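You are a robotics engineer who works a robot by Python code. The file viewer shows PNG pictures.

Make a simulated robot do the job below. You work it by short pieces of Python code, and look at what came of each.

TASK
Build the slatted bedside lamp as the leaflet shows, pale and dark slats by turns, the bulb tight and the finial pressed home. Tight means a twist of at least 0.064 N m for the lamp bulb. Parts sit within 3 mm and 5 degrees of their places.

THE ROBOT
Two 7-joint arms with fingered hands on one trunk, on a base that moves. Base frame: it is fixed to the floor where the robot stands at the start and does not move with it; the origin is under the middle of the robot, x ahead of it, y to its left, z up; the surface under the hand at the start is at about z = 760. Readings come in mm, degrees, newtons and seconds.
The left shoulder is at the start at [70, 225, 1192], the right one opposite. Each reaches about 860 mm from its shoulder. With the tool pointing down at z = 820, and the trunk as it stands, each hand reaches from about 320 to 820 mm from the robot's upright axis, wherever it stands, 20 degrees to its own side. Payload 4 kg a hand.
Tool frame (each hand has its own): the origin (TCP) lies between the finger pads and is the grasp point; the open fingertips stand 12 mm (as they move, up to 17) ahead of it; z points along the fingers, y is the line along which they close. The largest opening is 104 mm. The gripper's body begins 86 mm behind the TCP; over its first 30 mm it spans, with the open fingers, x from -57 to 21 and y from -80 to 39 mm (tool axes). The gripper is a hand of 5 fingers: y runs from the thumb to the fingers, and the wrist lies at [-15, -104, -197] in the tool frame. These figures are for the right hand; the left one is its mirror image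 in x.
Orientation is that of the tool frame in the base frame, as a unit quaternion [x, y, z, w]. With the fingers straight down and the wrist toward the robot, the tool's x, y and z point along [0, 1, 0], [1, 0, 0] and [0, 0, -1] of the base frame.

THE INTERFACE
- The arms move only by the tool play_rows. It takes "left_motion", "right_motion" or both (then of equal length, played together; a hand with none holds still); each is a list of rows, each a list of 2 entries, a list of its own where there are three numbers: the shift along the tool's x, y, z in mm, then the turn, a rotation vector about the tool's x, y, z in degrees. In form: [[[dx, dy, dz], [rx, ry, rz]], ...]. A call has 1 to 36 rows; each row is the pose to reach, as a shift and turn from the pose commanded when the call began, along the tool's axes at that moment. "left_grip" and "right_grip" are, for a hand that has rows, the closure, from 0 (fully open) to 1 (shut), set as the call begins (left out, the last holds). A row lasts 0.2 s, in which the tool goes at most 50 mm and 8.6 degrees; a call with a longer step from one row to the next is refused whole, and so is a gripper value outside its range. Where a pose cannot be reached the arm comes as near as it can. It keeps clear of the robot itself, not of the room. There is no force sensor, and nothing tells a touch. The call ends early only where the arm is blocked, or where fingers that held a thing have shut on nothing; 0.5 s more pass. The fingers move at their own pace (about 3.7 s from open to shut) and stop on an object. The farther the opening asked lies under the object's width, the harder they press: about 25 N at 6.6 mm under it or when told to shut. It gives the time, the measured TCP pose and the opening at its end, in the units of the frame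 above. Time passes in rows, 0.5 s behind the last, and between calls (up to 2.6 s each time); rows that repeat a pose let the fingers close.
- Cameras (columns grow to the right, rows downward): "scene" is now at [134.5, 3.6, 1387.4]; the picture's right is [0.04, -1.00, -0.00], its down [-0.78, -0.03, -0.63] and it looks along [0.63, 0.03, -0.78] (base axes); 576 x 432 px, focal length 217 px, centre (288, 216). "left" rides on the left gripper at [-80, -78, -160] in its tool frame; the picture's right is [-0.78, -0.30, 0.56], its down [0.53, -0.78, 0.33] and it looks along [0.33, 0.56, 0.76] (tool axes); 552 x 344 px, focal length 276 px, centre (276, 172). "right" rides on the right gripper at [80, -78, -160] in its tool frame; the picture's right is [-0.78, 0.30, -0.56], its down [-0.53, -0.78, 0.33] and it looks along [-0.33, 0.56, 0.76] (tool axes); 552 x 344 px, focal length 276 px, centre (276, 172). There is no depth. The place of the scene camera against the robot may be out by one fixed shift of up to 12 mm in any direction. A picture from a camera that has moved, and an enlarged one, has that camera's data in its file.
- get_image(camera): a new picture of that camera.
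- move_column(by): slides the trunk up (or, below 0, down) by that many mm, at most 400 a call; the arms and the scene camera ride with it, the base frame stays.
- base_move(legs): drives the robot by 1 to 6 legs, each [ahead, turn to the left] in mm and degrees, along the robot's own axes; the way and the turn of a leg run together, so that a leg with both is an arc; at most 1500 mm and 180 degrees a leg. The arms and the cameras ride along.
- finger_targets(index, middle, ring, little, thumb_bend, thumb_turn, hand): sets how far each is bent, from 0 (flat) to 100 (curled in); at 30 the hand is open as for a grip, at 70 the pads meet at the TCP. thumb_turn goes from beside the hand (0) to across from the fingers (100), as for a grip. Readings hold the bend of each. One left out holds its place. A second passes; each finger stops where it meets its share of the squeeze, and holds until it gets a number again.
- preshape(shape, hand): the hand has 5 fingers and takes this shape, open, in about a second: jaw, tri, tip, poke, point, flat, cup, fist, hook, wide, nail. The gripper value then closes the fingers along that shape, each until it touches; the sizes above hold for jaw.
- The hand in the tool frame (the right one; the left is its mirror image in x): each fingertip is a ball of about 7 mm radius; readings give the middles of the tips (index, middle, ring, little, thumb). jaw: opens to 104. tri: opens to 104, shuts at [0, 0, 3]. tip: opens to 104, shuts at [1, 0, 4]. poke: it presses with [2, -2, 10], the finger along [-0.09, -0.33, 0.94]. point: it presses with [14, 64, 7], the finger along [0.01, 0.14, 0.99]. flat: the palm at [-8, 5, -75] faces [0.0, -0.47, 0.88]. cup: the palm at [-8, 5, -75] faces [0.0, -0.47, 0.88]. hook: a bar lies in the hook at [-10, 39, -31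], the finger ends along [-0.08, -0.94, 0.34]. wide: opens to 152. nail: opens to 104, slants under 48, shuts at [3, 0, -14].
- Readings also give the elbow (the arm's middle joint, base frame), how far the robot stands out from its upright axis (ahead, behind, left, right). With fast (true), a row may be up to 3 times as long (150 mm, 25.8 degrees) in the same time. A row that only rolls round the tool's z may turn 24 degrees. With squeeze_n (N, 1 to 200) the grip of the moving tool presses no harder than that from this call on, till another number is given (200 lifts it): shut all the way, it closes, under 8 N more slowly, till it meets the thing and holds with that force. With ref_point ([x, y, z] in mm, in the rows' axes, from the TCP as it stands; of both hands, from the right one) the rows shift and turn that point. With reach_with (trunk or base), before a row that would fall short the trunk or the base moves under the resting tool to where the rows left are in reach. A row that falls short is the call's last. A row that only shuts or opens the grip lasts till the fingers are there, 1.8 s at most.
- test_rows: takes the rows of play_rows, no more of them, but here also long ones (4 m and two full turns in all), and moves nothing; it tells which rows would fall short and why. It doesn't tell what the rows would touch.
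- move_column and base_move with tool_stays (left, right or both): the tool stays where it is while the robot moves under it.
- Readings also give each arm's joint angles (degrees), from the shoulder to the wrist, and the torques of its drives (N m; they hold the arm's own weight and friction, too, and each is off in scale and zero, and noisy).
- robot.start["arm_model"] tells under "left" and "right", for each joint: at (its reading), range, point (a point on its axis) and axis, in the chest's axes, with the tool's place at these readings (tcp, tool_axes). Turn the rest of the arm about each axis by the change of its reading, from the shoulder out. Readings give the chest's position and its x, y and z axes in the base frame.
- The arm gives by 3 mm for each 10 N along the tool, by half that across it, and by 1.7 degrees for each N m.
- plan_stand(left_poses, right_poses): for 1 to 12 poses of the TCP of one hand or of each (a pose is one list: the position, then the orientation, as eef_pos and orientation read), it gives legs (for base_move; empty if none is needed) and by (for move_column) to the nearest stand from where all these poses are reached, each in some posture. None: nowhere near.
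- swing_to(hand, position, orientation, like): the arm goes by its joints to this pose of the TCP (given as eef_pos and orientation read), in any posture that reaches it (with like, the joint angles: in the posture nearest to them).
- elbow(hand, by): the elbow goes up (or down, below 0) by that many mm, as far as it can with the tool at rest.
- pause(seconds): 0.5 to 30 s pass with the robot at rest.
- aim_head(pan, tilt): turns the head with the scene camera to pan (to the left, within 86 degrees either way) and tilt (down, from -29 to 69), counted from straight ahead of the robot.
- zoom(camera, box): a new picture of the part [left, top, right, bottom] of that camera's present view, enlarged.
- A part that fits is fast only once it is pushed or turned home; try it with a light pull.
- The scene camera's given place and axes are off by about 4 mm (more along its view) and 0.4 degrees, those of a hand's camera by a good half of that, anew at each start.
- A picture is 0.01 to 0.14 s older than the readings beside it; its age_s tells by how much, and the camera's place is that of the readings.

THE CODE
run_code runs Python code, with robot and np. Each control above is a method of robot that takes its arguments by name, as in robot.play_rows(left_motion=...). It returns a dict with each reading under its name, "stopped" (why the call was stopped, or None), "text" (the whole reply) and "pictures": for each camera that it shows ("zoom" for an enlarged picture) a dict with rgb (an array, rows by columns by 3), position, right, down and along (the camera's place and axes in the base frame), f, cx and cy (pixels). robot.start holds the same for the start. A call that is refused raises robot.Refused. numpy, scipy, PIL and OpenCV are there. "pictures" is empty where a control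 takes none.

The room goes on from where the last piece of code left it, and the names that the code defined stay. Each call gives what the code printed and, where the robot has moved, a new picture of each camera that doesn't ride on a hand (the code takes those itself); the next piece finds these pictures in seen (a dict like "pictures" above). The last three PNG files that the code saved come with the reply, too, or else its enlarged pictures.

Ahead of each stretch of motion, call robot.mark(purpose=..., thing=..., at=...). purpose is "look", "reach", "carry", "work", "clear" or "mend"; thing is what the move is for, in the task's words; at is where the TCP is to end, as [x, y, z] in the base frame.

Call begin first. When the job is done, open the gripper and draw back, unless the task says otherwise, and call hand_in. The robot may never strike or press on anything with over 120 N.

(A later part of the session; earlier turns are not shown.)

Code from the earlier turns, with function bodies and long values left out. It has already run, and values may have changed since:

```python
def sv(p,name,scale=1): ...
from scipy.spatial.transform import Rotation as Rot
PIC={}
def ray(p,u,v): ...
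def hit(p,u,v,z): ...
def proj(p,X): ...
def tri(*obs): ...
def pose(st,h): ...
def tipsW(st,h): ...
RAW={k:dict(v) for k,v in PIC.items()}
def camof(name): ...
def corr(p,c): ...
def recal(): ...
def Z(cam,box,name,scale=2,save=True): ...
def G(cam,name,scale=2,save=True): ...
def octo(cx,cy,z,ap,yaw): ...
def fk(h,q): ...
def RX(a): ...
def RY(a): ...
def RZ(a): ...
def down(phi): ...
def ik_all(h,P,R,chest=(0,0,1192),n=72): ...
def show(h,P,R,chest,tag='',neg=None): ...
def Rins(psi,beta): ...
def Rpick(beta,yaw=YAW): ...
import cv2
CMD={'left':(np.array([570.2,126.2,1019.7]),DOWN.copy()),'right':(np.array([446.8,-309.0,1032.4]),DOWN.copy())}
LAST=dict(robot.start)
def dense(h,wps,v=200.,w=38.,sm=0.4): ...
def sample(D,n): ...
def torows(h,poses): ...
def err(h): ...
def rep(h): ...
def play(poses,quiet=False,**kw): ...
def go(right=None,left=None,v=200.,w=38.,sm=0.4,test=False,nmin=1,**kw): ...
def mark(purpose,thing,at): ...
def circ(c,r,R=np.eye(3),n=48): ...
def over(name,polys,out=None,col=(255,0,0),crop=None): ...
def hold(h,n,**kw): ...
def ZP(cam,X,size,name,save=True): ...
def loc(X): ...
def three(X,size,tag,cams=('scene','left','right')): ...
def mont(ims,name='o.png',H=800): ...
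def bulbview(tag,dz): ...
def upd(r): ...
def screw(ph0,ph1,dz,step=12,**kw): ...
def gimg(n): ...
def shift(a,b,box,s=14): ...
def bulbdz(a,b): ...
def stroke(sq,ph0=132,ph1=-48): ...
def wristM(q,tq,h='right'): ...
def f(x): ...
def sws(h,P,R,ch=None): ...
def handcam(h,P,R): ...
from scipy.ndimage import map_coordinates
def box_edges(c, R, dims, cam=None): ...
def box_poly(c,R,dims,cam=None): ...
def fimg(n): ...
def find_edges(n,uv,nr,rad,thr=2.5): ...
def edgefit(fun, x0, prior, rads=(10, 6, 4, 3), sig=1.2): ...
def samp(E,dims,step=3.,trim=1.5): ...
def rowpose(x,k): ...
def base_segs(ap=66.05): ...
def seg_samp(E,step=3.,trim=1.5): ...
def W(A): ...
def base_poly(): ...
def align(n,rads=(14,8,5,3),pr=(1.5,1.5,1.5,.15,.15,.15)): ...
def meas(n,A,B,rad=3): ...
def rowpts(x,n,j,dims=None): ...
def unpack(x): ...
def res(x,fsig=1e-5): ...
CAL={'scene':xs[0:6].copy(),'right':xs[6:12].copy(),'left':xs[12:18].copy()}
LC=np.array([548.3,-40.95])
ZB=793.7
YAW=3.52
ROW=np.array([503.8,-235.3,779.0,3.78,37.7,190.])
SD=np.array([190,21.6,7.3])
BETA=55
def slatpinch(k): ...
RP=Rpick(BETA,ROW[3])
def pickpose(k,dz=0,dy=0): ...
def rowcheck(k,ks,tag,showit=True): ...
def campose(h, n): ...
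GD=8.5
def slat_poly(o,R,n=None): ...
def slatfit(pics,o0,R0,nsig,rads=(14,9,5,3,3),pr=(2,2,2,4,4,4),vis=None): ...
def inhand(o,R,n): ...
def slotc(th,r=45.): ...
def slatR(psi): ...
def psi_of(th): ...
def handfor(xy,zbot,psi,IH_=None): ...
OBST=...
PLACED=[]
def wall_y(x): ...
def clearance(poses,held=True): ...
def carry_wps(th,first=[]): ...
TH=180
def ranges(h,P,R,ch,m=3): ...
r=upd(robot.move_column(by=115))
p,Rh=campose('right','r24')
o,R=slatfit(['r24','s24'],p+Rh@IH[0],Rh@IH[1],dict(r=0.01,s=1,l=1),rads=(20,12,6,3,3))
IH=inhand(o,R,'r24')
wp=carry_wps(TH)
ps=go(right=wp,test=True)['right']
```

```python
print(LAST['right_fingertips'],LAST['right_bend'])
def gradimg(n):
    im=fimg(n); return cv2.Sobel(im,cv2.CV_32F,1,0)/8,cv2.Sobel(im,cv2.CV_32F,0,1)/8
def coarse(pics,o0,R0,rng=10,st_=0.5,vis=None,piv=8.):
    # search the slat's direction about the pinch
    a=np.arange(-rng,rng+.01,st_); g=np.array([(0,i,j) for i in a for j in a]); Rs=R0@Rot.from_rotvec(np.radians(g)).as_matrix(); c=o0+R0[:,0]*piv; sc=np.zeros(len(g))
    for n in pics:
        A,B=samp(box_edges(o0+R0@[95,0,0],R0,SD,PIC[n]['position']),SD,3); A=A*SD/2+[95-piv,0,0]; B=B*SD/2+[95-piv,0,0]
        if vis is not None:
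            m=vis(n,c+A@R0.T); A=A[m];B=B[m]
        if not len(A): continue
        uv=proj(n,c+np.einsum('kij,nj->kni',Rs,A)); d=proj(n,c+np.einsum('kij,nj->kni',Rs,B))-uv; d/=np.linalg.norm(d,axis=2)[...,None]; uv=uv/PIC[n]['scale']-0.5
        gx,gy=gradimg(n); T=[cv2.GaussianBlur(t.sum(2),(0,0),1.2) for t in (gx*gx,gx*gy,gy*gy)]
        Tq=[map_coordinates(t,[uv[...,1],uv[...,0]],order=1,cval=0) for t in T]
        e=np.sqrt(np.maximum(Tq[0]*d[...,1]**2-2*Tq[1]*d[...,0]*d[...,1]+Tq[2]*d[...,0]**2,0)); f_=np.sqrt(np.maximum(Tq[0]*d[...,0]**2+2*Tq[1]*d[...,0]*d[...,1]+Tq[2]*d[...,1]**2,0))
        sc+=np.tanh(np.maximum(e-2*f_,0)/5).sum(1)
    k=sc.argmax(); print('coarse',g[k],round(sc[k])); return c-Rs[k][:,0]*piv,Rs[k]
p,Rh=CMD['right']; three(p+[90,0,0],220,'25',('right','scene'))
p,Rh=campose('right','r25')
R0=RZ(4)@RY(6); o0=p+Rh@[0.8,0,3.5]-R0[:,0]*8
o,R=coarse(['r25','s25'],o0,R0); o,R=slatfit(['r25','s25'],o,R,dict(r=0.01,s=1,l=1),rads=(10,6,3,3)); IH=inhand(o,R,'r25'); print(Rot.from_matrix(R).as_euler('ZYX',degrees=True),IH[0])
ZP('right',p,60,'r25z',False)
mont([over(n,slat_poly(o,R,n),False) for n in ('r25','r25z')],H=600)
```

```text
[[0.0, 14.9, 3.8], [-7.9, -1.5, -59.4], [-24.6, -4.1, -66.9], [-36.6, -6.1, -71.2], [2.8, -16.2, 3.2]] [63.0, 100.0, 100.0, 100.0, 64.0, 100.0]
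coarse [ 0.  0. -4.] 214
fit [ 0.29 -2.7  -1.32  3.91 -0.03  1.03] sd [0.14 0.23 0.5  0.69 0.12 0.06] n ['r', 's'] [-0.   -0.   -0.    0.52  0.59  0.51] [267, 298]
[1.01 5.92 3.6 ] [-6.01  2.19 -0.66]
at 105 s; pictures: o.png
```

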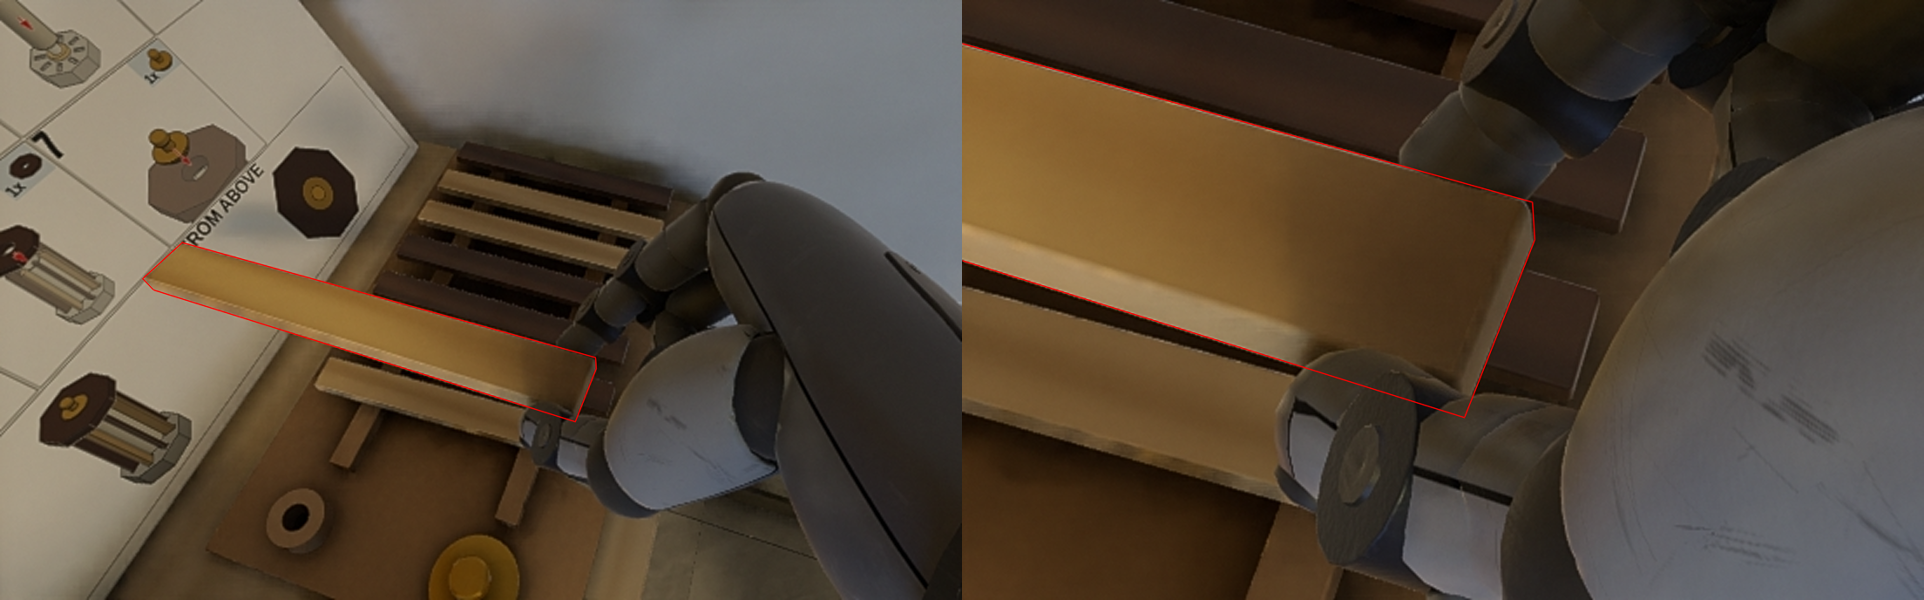

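```python
wp=carry_wps(TH)[:-2]+[(*handfor(slotc(TH,48),ZB+10,psi_of(TH)),100)]; ps=go(right=wp,test=True)['right']; print(clearance(ps))
mark('carry','pale slat',wp[-1][0])
go(right=wp); print(LAST['right_fingertips'])
def visible(n,X):
    # hidden by the tube or by standing slats?
    c=PIC[n]['position']; ok=X[:,2]>ZB+0.5; d=c-X; d/=np.linalg.norm(d,axis=1)[:,None]
    Y=X[:,None,:]+d[:,None,:]*np.arange(2,260,2.)[None,:,None]
    ok&=~((np.linalg.norm(Y[...,:2]-LC,axis=2)<29.5)&(Y[...,2]<947)).any(1)
    for t in PLACED:
        L=(Y-[*LC,0])@RZ(t+YAW); ok&=~((np.abs(L[...,0]-45)<12.5)&(np.abs(L[...,1])<5.5)&(L[...,2]<966)).any(1)
    return ok
def survey(tag,rng=9,cams=('right','scene','left'),showit=True,hidden=()):
    global IH,SL
    p,Rh=CMD['right']; o=p+Rh@IH[0]; R=Rh@IH[1]; mid=o+R[:,0]*110; pics=[]
    for c in cams:
        n=c[0]+tag
        if ZP(c,mid,280 if c=='right' else 220,n,False) is None: continue
        pics.append(n); nb=n+'b'; ZP(c,[*LC,ZB+5],135,nb,False)
        x_,q=align(nb,rads=(20,12,6,3)); print(nb,x_,[int(a) for a in q]); PIC[n]=corr(PIC[n],x_); ALN[n]=x_
    p,Rh=campose('right','r'+tag)
    # hand pose consistent with the aligned hand camera
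    a=corr(RAW['r'+tag],CAL['right']); b=PIC['r'+tag]; Ma,Mb=[np.array([k['right'],k['down'],k['along']]).T for k in (a,b)]; D=Mb@Ma.T
    p=b['position']+D@(p-a['position']); Rh=D@Rh
    o,R=coarse(pics,p+Rh@IH[0],Rh@IH[1],rng,vis=visible)
    o,R=slatfit(pics,o,R,dict(r=0.2,s=0.2,l=0.2),rads=(10,6,3),vis=visible)
    o,R=slatfit(pics+[n+'b' for n in pics],o,R,dict(r=0.2,s=0.2,l=0.2),rads=(5,3,3),vis=visible)
    IH=(Rh.T@(o-p),Rh.T@R); SL=(o,R); report()
    if showit: view(tag,pics)
def report():
    o,R=SL; F=RZ(TH+YAW); c=np.r_[slotc(TH),ZB]
    print('top (rad,tan,z)',(o-c)@F,'bottom',(o+190*R[:,0]-c)@F,'rot',np.degrees(Rot.from_matrix(R@slatR(psi_of(TH)).T).as_rotvec())@F,'ih',IH[0])
def view(tag,pics):
    o,R=SL; ims=[]
    for n in pics:
        nb=n+'b'; uv=proj(nb,[*slotc(TH),ZB+10]); H,W_=np.array(PIC[nb]['rgb'].shape[:2])*2; k=int(H*0.27); u_=int(np.clip(uv[0],k,W_-k)); v_=int(np.clip(uv[1],k,H-k))
        ims.append(over(nb,slat_poly(o,R,nb)+base_poly(),False,crop=(u_-k,v_-k,u_+k,v_+k)))
    mont(ims,'a.png',620)
    mont([over(n,slat_poly(o,R,n),False,crop=(150,0,1000,900) if n[0]!='s' else (330,0,830,900)) for n in pics],'b.png',620)
ALN={}
survey('26')
```

```text
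23 every row is in reach
right fingertips at the last pose, as now bent (base frame): [[512.0, -41.0, 987.0], [492.0, -1.0, 1035.0], [492.0, -7.0, 1052.0], [491.0, -11.0, 1065.0], [481.0, -43.0, 988.0]]
{'lamp': (18, 22), 'base': (10, 22), 'finial': (32, 14), 'cupA': (73, 8), 'cupB': (102, 22), 'holder': (84, 9), 'wall': (261, 0), 'leaf': (126, 1), 'rack': (21, 22)}
right t 110.3 pos [498.3, -39.4, 988.7] err [ 0.75  1.4  -0.13] [-0.11 -0.19  0.1 ] w 14.8 
  q [39.0, 0.3, -73.8, 83.7, -18.7, -111.1, 33.4] elbow [283.8, -208.5, 1122.4] chest 1376.9 out 308.0 
  tq [14.12, -3.89, 3.27, 4.26, -1.2, -0.03, 0.12]
[[0.9, 15.1, 4.5], [-9.4, -1.3, -58.8], [-24.6, -4.1, -66.9], [-36.6, -6.1, -71.2], [2.8, -16.2, 3.2]]
r26b [-0.22  0.23 -0.69 -0.02 -0.13 -0.02] [125, 126]
s26b [ 0.07 -0.03 -0.7   0.02 -0.02  0.1 ] [41, 54]
l26b [ 0.93  0.29  0.11 -0.07  0.02  0.06] [159, 160]
coarse [ 0.   5.5 -2.5] 207
fit [-0.44  1.24  0.51 -3.81 -0.35 -0.05] sd [0.23 0.17 0.2  0.47 0.1  0.06] n ['l', 'r', 's'] [ 0.13 -0.05  0.04 -0.1   0.   -0.   -0.04  0.05 -0.04] [170, 220]
fit [-0.06  0.2   0.22 -0.3   0.26 -0.16] sd [0.23 0.16 0.19 0.27 0.07 0.04] n ['l', 'r', 's'] [ 0.07  0.01  0.   -0.02  0.1   0.03 -0.05 -0.1  -0.04] [267, 350]
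top (rad,tan,z) [  4.84  -3.25 199.86] bottom [-4.12 14.3  10.88] rot [5.4  2.51 4.17] ih [-5.12  0.46 -2.06]
at 110 s; pictures: scene, a.png, b.png
```

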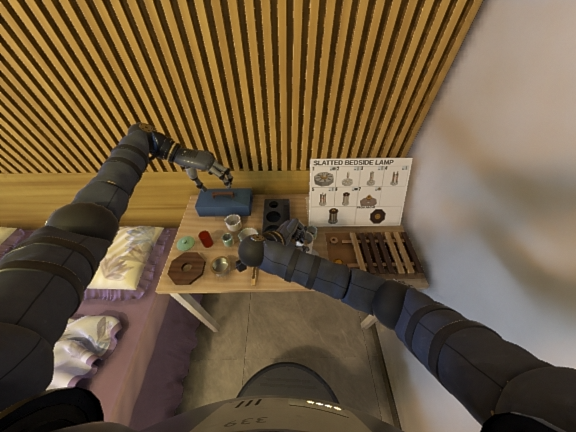

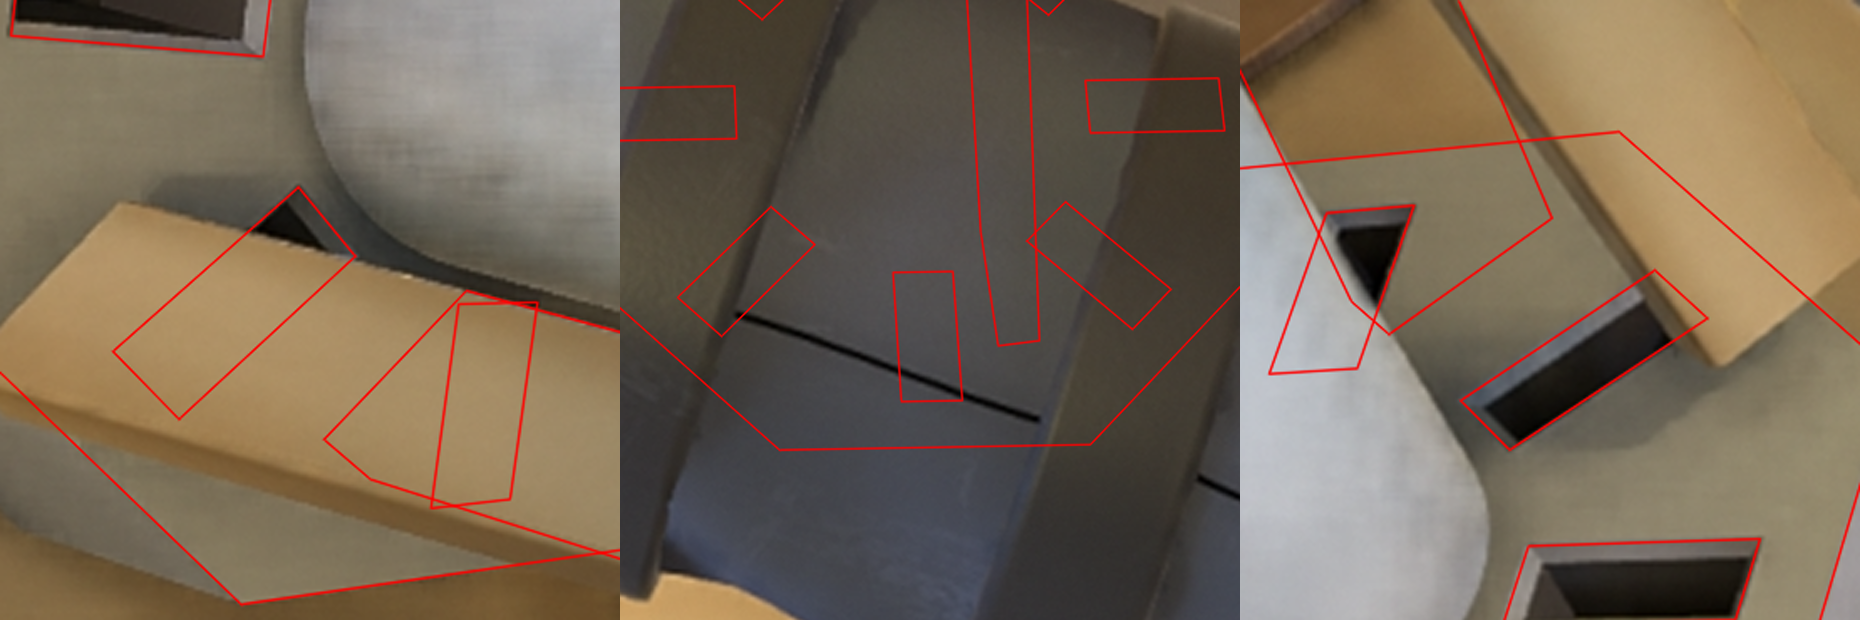

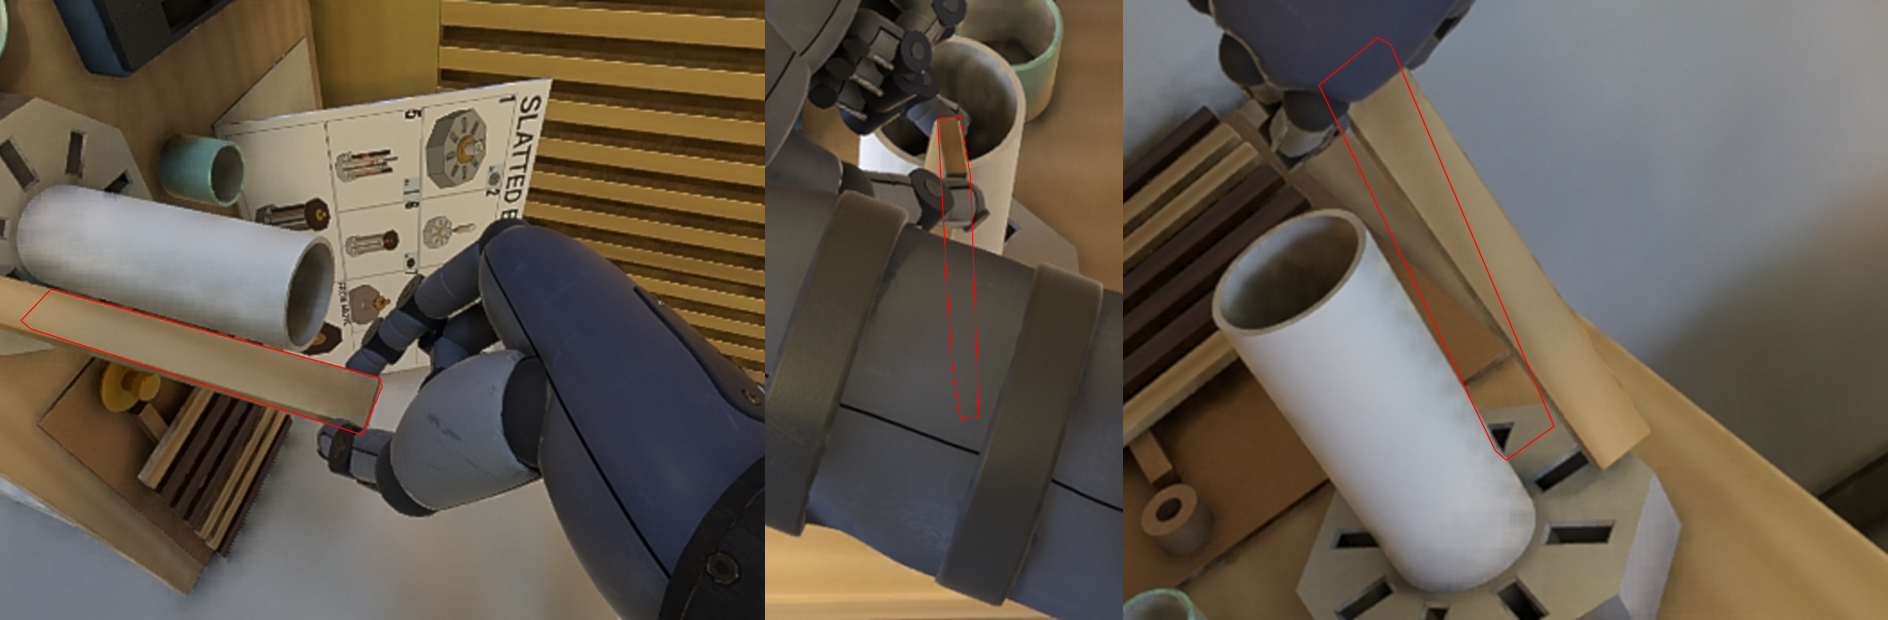

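```python
def cropxy(nb,u_,v_,i):
    uv=proj(nb,[*slotc(TH),ZB+10]); H,W_=np.array(PIC[nb]['rgb'].shape[:2])*2; k=int(H*0.27); a=int(np.clip(uv[0],k,W_-k))-k; b=int(np.clip(uv[1],k,H-k))-k
    return nb,a+(u_-620*i)*2*k/620,b+v_*2*k/620
print(tri(cropxy('r26b',122,202,0),cropxy('l26b',1720,366,2)))
def handpose(tag):
    p,Rh=campose('right','r'+tag)
    a=corr(RAW['r'+tag],CAL['right']); b=PIC['r'+tag]; Ma,Mb=[np.array([k['right'],k['down'],k['along']]).T for k in (a,b)]; D=Mb@Ma.T
    return b['position']+D@(p-a['position']),D@Rh
def refit(tag,cams,bottom=None,o=None,R=None):
    global IH,SL
    pics=[c+tag for c in cams]; p,Rh=handpose(tag)
    if o is None:
        c=p+Rh@[1.2,0.3,3.5]; R=slatR(psi_of(TH)); d=np.array(bottom)-c; d/=np.linalg.norm(d)
        R=Rot.align_vectors([d],[R[:,0]])[0].as_matrix()@R; o=np.array(bottom)-190*d
    o,R=slatfit(pics,o,R,dict(r=0.2,s=0.2,l=0.2),rads=(10,6,3),vis=visible)
    o,R=slatfit(pics+[n+'b' for n in pics],o,R,dict(r=0.2,s=0.2,l=0.2),rads=(6,3,3),vis=visible)
    IH=(Rh.T@(o-p),Rh.T@R); SL=(o,R); report(); view(tag,pics)
X=tri(cropxy('r26b',122,202,0),cropxy('l26b',1720,366,2))[0]+[-11,-3.5,0]
refit('26','rl',X)
def ihang(): return Rot.from_matrix(RZ(-ROW[3])@RP@IH[1]).as_euler('YZX',degrees=True)
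print('droop,yaw,roll',ihang())
```

```text
(array([494.94, -18.96, 806.87]), [0.3, 0.3])
fit [ 0.75  0.16  0.53 -3.82  0.91 -0.47] sd [0.19 0.16 0.34 0.83 0.09 0.03] n ['l', 'r'] [-0.15 -0.19  0.19  0.15  0.2  -0.2 ] [284, 306]
fit [ 0.01  0.    0.2  -0.5   0.07  0.  ] sd [0.19 0.15 0.25 0.37 0.05 0.02] n ['l', 'r'] [-0.14 -0.25  0.23  0.14  0.25 -0.23] [428, 452]
top (rad,tan,z) [  4.91  -2.86 200.93] bottom [ 16.68 -20.04  12.07] rot [-5.32 -3.36  4.32] ih [-6.18  0.32 -2.47]
droop,yaw,roll [ 0.51  0.47 -0.51]
at 110 s; pictures: a.png, b.png
```

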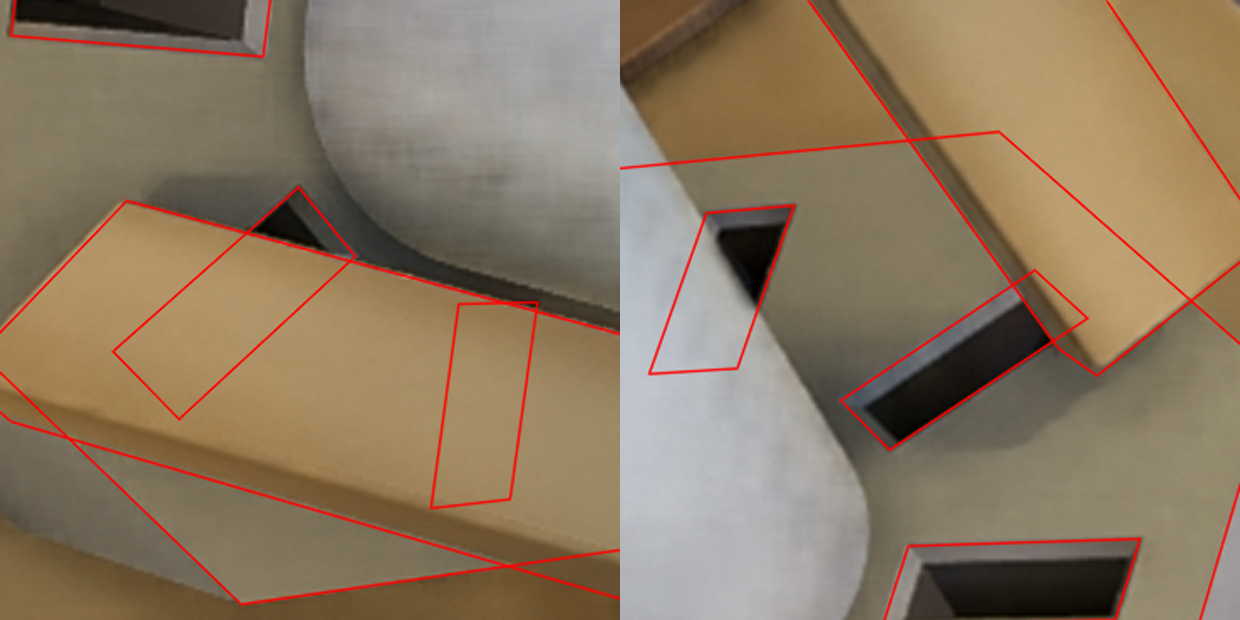

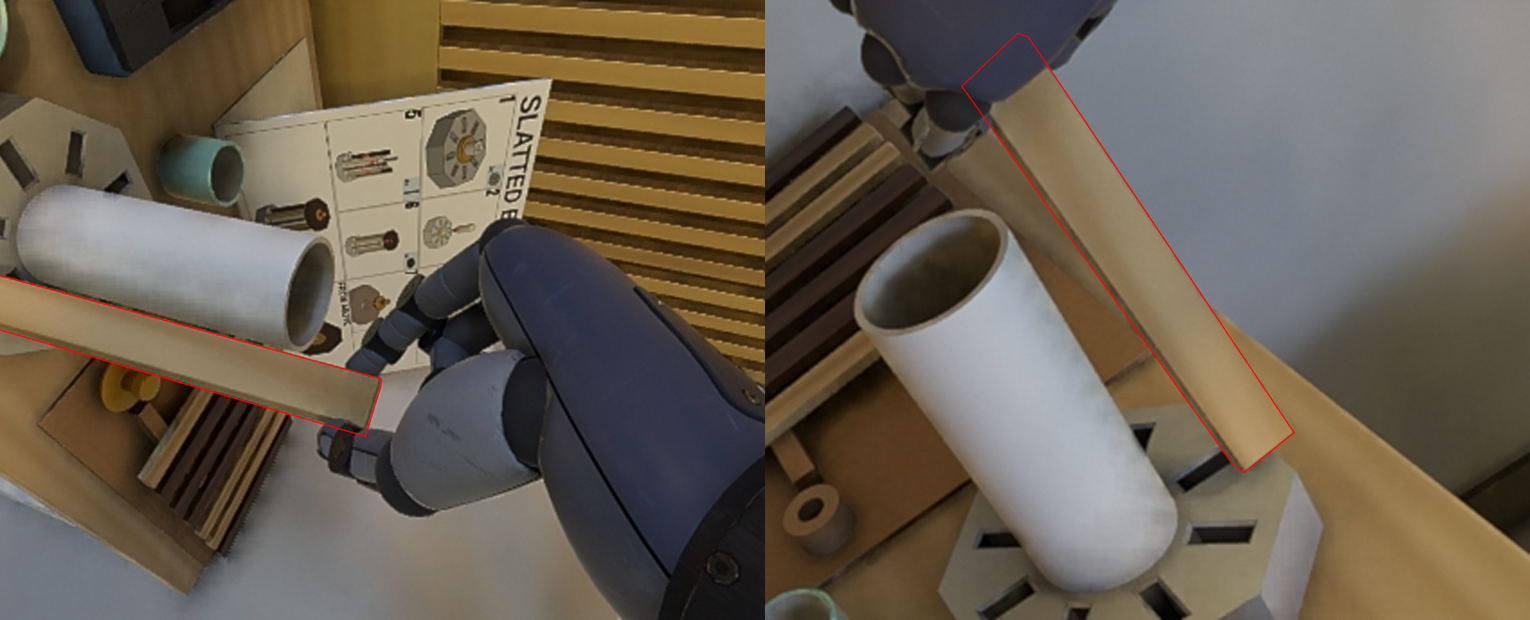

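```python
def corrected(zb,gain=(1.1,1.03),th=None):
    o,R=SL; F=RZ(TH+YAW); rv=Rot.from_matrix(slatR(psi_of(TH))@R.T).as_rotvec()@F
    D1=Rot.from_rotvec(F@rv).as_matrix(); D=Rot.from_rotvec(F@(rv*[gain[0],gain[1],1])).as_matrix()
    piv=o+8*R[:,0]; tgt=np.r_[slotc(TH),ZB+zb+182]
    p,Rh=CMD['right']; return tgt+D@(p-piv),D@Rh
P,Rh=corrected(4)
mark('carry','pale slat',P)
go(right=[(P,Rh)],v=40,w=12); print(LAST['right_fingertips'])
def survey(tag,cams=('right','scene','left'),rng=0):
    p,Rh=CMD['right']; o=p+Rh@IH[0]; R=Rh@IH[1]; mid=o+R[:,0]*110; cs=''
    for c in cams:
        n=c[0]+tag
        if ZP(c,mid,260 if c=='right' else 200,n,False) is None: continue
        nb=n+'b'; ZP(c,[*LC,ZB+5],135,nb,False)
        x_,q=align(nb,rads=(20,12,6,3)); print(nb,x_,[int(a) for a in q])
        if q[0]>=60: ALN[c]=x_
        elif c in ALN and c!='right': x_=ALN[c]; PIC[nb]=corr(corr(RAW[nb],CAL[c]),x_)
        PIC[n]=corr(PIC[n],x_); cs+=c[0]
    p,Rh=handpose(tag); o,R=p+Rh@IH[0],Rh@IH[1]
    if rng: o,R=coarse([c+tag for c in cs],o,R,rng,vis=visible)
    refit(tag,cs,o=o,R=R); print('droop,yaw,roll',ihang())
survey('27',('right','left'),3)
```

```text
right t 111.9 pos [501.4, -44.5, 983.4] err [-1.6  -0.69  1.54] [-0.13 -0.04 -0.08] w 14.8 
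  q [42.8, -2.7, -80.9, 74.8, -17.0, -114.3, 40.2] elbow [295.0, -189.6, 1138.4] chest 1377.5 out 308.0 
  tq [15.09, -4.67, 3.65, 3.67, -1.2, -0.4, 0.14]
[[0.9, 15.1, 4.5], [-9.4, -1.3, -58.8], [-24.6, -4.1, -66.9], [-36.6, -6.1, -71.2], [2.8, -16.2, 3.2]]
r27b [ 1.61  0.47  0.15  0.15 -0.02  0.06] [126, 130]
l27b [ 1.19  0.49  0.19 -0.05  0.    0.05] [167, 170]
coarse [ 0.  -2.   0.5] 175
fit [ 3.22  0.56  2.82 12.7   1.26 -0.48] sd [0.21 0.16 0.43 0.54 0.11 0.04] n ['l', 'r'] [-0.31 -0.22  0.12  0.3   0.25 -0.15] [253, 291]
fit [-0.12 -0.3  -1.1  -8.97 -0.08 -0.06] sd [0.2  0.18 0.28 0.33 0.07 0.03] n ['l', 'r'] [-0.59 -0.19  0.32  0.59  0.18 -0.31] [394, 450]
top (rad,tan,z) [  1.64   0.85 194.55] bottom [1.73 0.68 4.55] rot [-0.05 -0.03 -3.8 ] ih [-2.86 -0.19 -1.95]
droop,yaw,roll [-0.26  0.57  3.23]
at 112 s; pictures: scene, a.png, b.png
```

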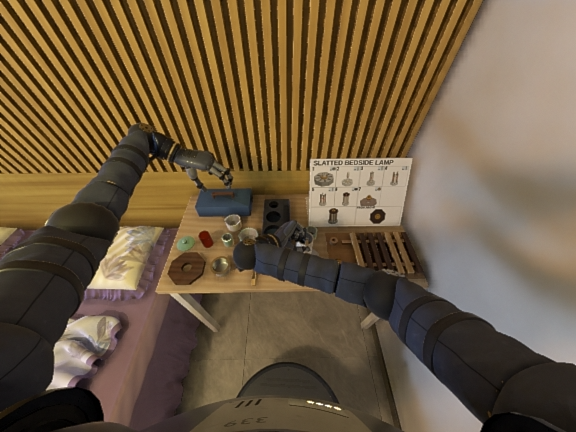

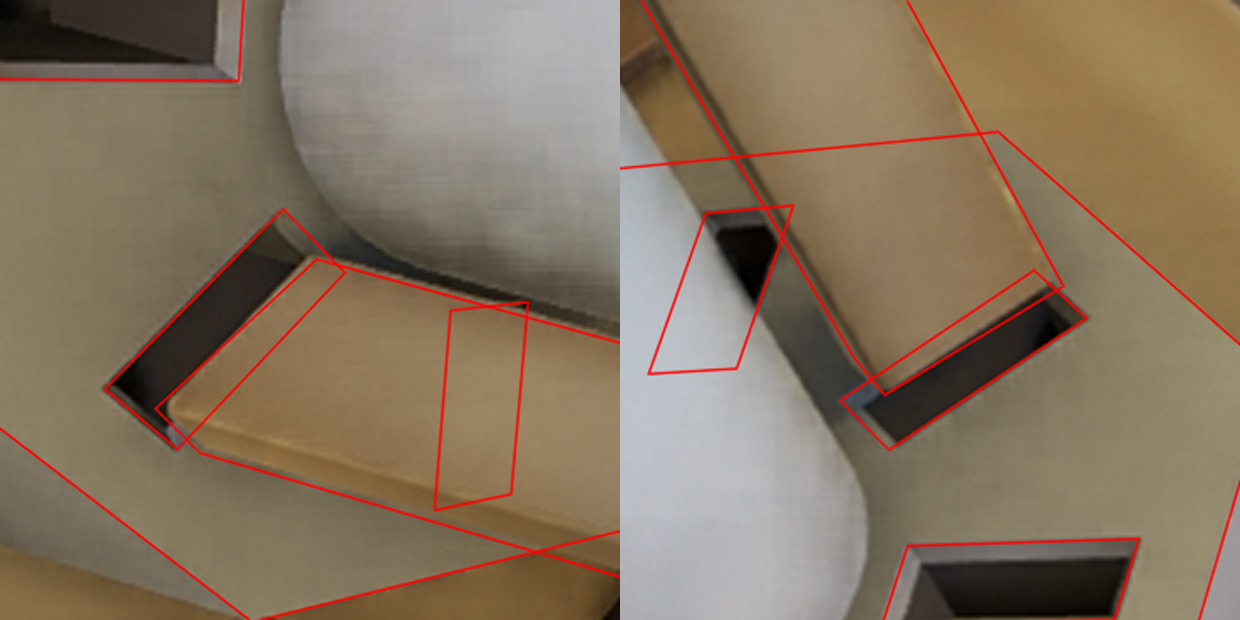

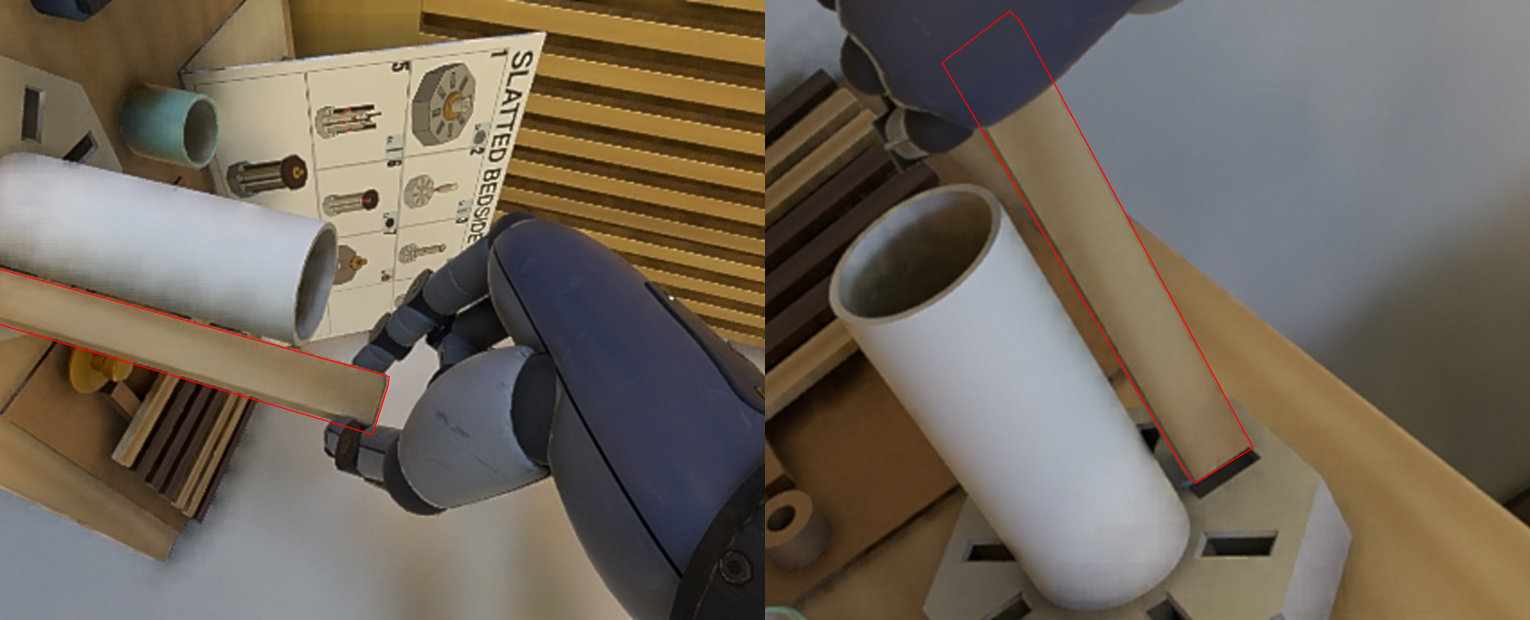

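```python
c=np.r_[slotc(TH),ZB+4]
ZP('right',c,45,'r27c'); ZP('left',c,50,'l27c')
for n in ('r27c','l27c'): PIC[n]=corr(PIC[n],ALN[camof(n)])
print(PIC['r27c']['position'],PIC['l27c']['position'])
```

```text
[ 413.09  132.2  1005.15] [ 556.87  368.85 1217.15]
at 112 s; pictures: r27c.png, l27c.png
```

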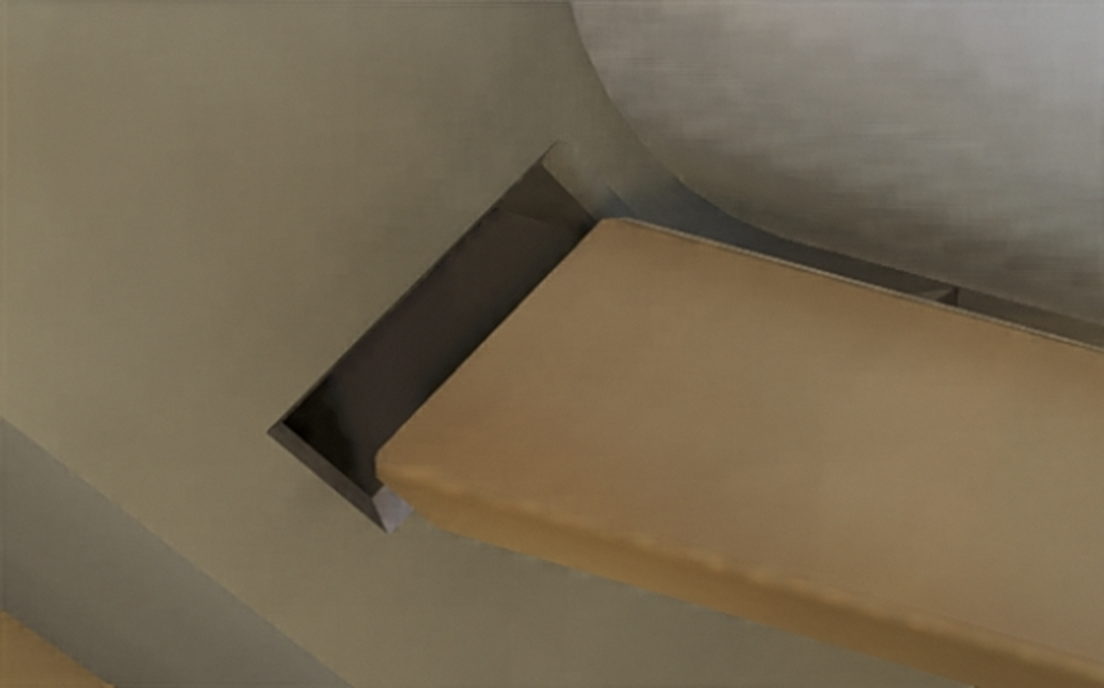

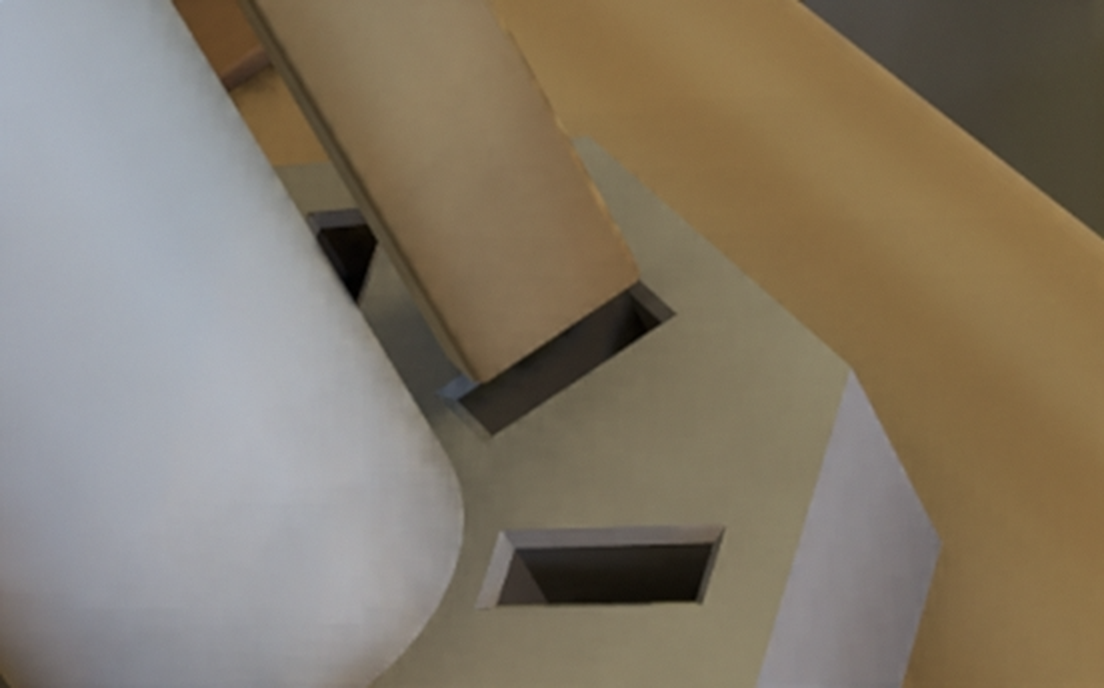

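```python
def sl(n,u_,v_,h=0): return (hit(n,u_,v_,ZB+h)-np.r_[slotc(TH),ZB])@RZ(TH+YAW)
print('r slot',sl('r27c',557,141),sl('r27c',267,432),sl('r27c',389,532)); print('l slot',sl('l27c',492,437),sl('l27c',677,314))
for h in (3,4,5,6,7): print(h,'r',sl('r27c',604,220,h)[:2],sl('r27c',376,456,h)[:2],'l',sl('l27c',481,383,h)[:2],sl('l27c',640,282,h)[:2])
```

```text
r slot [-12.29  -5.7    0.  ] [12.6  -5.74  0.  ] [12.53  5.44  0.  ]
l slot [-11.46  -5.63   0.  ] [12.73 -5.64  0.  ]
3 r [-9.62 -1.69] [10.57 -1.68] l [-8.53 -0.16] [11.94 -0.9 ]
4 r [-9.19 -2.55] [10.9  -2.54] l [-8.7  -1.13] [11.72 -1.87]
5 r [-8.76 -3.41] [11.23 -3.4 ] l [-8.86 -2.1 ] [11.51 -2.84]
6 r [-8.34 -4.27] [11.56 -4.26] l [-9.03 -3.07] [11.29 -3.81]
7 r [-7.91 -5.13] [11.89 -5.12] l [-9.2  -4.05] [11.08 -4.78]
at 112 s; pictures: none, as the robot has not moved
```

```python
def insert(dr,dt,h,depth=20,Rn=None):
    p,Rh=CMD['right']; d=RZ(TH+YAW)@[-dr,-dt,0]; P=p+d+[0,0,-h-depth]
    mark('carry',NAME,P)
    go(right=[(p+d+[0,0,-(h-2.5)],Rn,12),(p+d+[0,0,-h-4],None,18),(P,None,35)],sm=0.2); print(LAST['right_fingertips'])
NAME='pale slat'
IH=(np.array([-5.5,0.2,-2.2]),IH[1]@RX(-3.2))
insert(1.0,0.7,4.5)
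def quick(tag,cams=('right','left')):
    p,Rh=CMD['right']; o=p+Rh@IH[0]; R=Rh@IH[1]; ims=[]
    for c in cams:
        n=c[0]+tag; ZP(c,[*slotc(TH),880],230,n,False)
        if c in ALN: PIC[n]=corr(PIC[n],ALN[c])
        ims.append(over(n,[np.array([[*slotc(TH,r_),z] for r_ in (30,60)]) for z in (ZB+160,ZB+170)],False))
    mont(ims,'a.png',600)
quick('28')
```

```text
right t 113.5 pos [502.9, -42.8, 959.4] err [-1.05  0.25  2.04] [-0.13 -0.04 -0.08] w 14.8 
  q [43.1, -3.5, -83.9, 70.2, -14.3, -111.5, 44.3] elbow [296.1, -185.6, 1137.5] chest 1377.3 out 308.0 
  tq [14.49, -4.47, 3.48, 3.53, -1.16, -0.3, 0.15]
[[0.9, 15.1, 4.5], [-9.4, -1.3, -58.8], [-24.6, -4.1, -66.9], [-36.6, -6.1, -71.2], [2.8, -16.2, 3.2]]
at 114 s; pictures: scene, a.png
```

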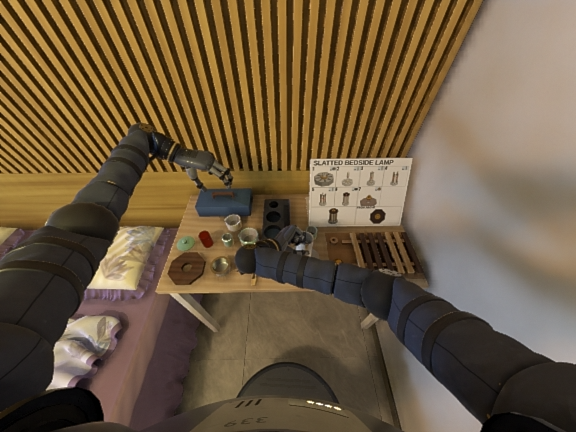

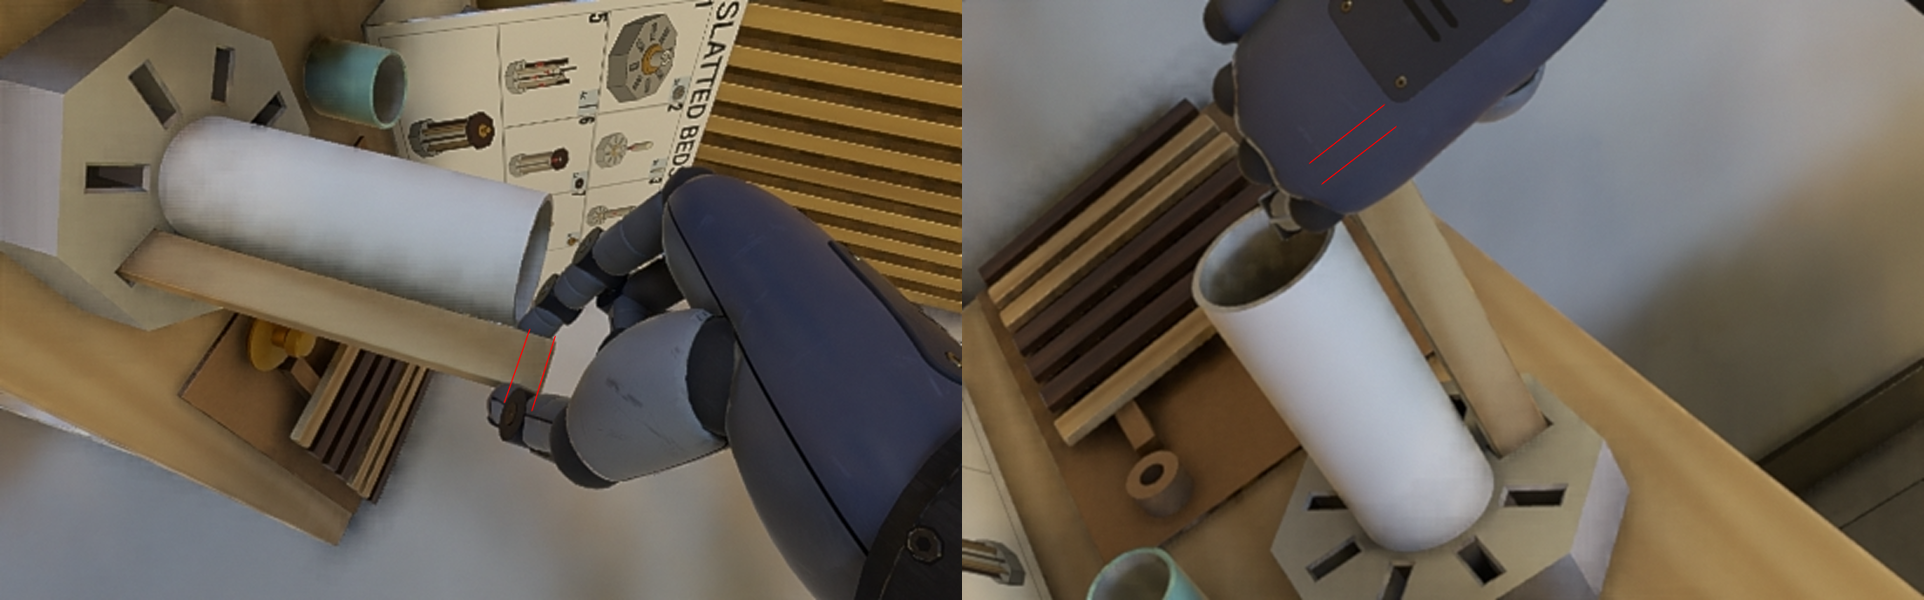

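```python
mark('clear',NAME,CMD['right'][0])
hold('right',1,right_grip=0.72); print(LAST['right_fingertips'])
def topview(tag,th=None,cam='right',size=70,out='a.png'):
    th=TH if th is None else th
    n=cam[0]+tag; ZP(cam,[*slotc(th),955],size,n,False); ZP(cam,[*LC,ZB+5],135,n+'b',False); x_,q=align(n+'b',rads=(20,12,6,3))
    if q[0]>=60: PIC[n]=corr(PIC[n],x_)
    return over(n,slat_poly(np.r_[slotc(th),ZTOP],slatR(psi_of(th)),n)+[circ([*LC,944],28)],out)
ZTOP=ZB+165
topview('29');
```

```text
right t 115.0 pos [502.9, -42.8, 959.6] err [-1.05  0.25  2.24] [-0.13 -0.04 -0.08] w 29.4 
  q [43.1, -3.5, -83.9, 70.3, -14.3, -111.5, 44.3] elbow [296.1, -185.6, 1137.5] chest 1377.3 out 308.0 
  tq [14.56, -4.25, 3.45, 3.45, -1.08, -0.35, 0.14]
[[-0.2, 21.7, 4.4], [-8.2, -4.1, -48.1], [-25.4, -6.5, -55.3], [-36.3, -8.0, -62.2], [-0.1, -23.2, 3.3]]
at 115 s; pictures: scene, a.png
```

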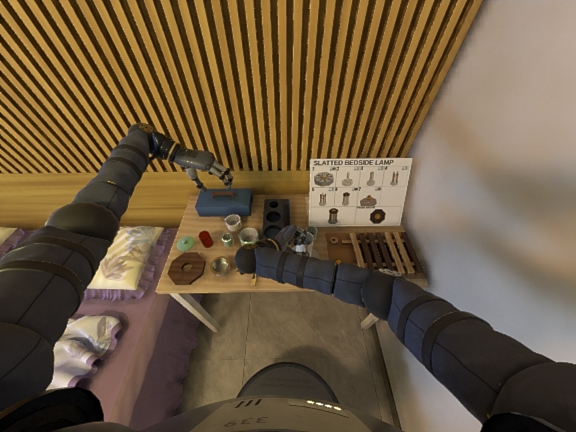

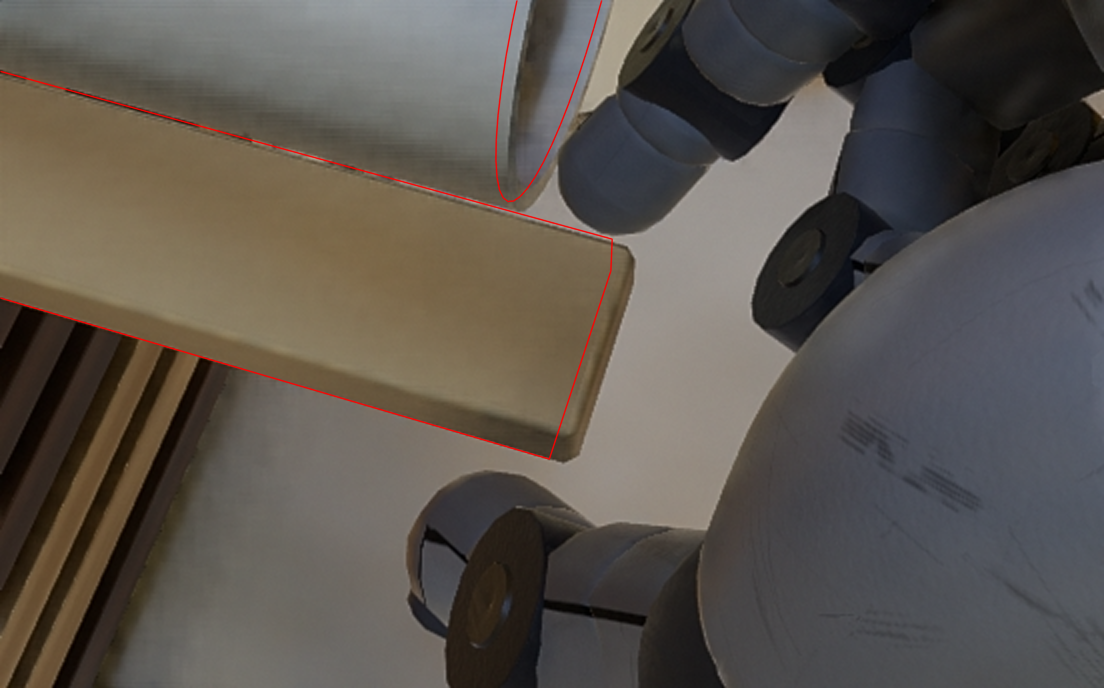

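```python
PLACED=[180]; ZTOP=ZB+168
SLAT={k:np.r_[(ROW[:3]+RZ(ROW[3])@[0,-ROW[4]*k,0])[:2],ROW[3]] for k in range(1,8)}
SLAT[1]=np.array([506.9,-275.9,5.3])
def slatpinch(k): return np.r_[SLAT[k][:2],ROW[2]]+RZ(SLAT[k][2])@[GD,0,0]
def lying(x): return np.r_[x[:2],ROW[2]],RZ(x[2])
def fitlying(n,k,rads=(22,12,6,3)):
    x0=SLAT[k]; o,R=lying(x0); A,B=samp(box_edges(o+R@[95,0,0],R,SD,PIC[n]['position']),SD,3); A=A*SD/2+[95,0,0]; B=B*SD/2+[95,0,0]
    def fun(x):
        o,R=lying(x); return {n:(proj(n,o+A@R.T),proj(n,o+B@R.T))}
    x,_,q=edgefit(fun,x0,lambda x:(x-x0)/[3,3,2],rads); return x,[int(a) for a in q]
def hovercheck(k,tag):
    n='r'+tag; ZP('right',slatpinch(k)+[30,-8,0],110,n,False); pol=[]; fits={}
    for j in (k-1,k,k+1):
        if j in SLAT:
            x,q=fitlying(n,j); fits[j]=x; print('slat',j,x,x-SLAT[j],q); pol+=slat_poly(*lying(x),n)
    p,R=campose('right',n); T=p+np.array(LAST['right_fingertips'])@R.T; o,Rs=lying(fits[k]); L=(T-o)@Rs
    print(' index',L[0],'thumb',L[4],'pose-cmd',p-CMD['right'][0],'neighbours',{j:((lying(fits[j])[0]-o)@Rs)[:2].round(1).tolist() for j in fits if j!=k})
    for t in (T[0],T[4]): pol+=[circ(t,7,Rot.align_vectors([t-PIC[n]['position']],[[0,0,1]])[0].as_matrix())]
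    over(n,pol,'o.png'); return fits
def back_wps(th,k,dy):
    p,Rh=CMD['right']; psi=psi_of(th); w=[(p+[0,0,28],None,120)]
    w.append(([510,-150,1000],Rins(min(psi,-70),BETA-(25 if psi<-80 else 10))))
    w.append((pickpose(k,70,dy+12),RP)); w.append((pickpose(k,16,dy),RP,130)); return w
im=over('l_base',[W(np.array([RZ(t)@np.array(a) for a in ((33.8,-4.2,-d),(56.2,-4.2,-d),(56.2,4.2,-d),(33.8,4.2,-d),(33.8,-4.2,-d))])) for t in (135,) for d in (0,)],False) if False else None
align('l_base'); raw=np.asarray(PIC['l_base']['rgb']).astype(float); PIC['lx']=dict(PIC['l_base'],rgb=np.clip(255*(raw/110)**0.6,0,255),scale=8)
rect=lambda t,d:W(np.array([RZ(t)@np.array(a) for a in ((33.8,-4.2,-d),(56.2,-4.2,-d),(56.2,4.2,-d),(33.8,4.2,-d),(33.8,-4.2,-d))]))
mont([over('lx',pl,False,crop=cr) for cr,t in (((3780,1740,4180,2240),135),((3930,480,4330,980),315)) for pl in ([],[rect(t,22)])],'a.png',500)
wp=back_wps(180,1,3.5); ps=go(right=wp,test=True)['right']; print(clearance(ps,False))
```

```text
23 every row is in reach
right fingertips at the last pose, as now bent (base frame): [[517.0, -293.0, 796.0], [479.0, -269.0, 834.0], [460.0, -268.0, 830.0], [447.0, -268.0, 829.0], [513.0, -248.0, 796.0]]
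{'lamp': (8, 0), 'base': (120, 22), 'finial': (41, 21), 'cupA': (191, 0), 'cupB': (165, 0), 'holder': (139, 22), 'slat180': (0, 0), 'wall': (222, 22), 'leaf': (216, 22), 'rack': (4, 22)}
at 115 s; pictures: scene, a.png
```

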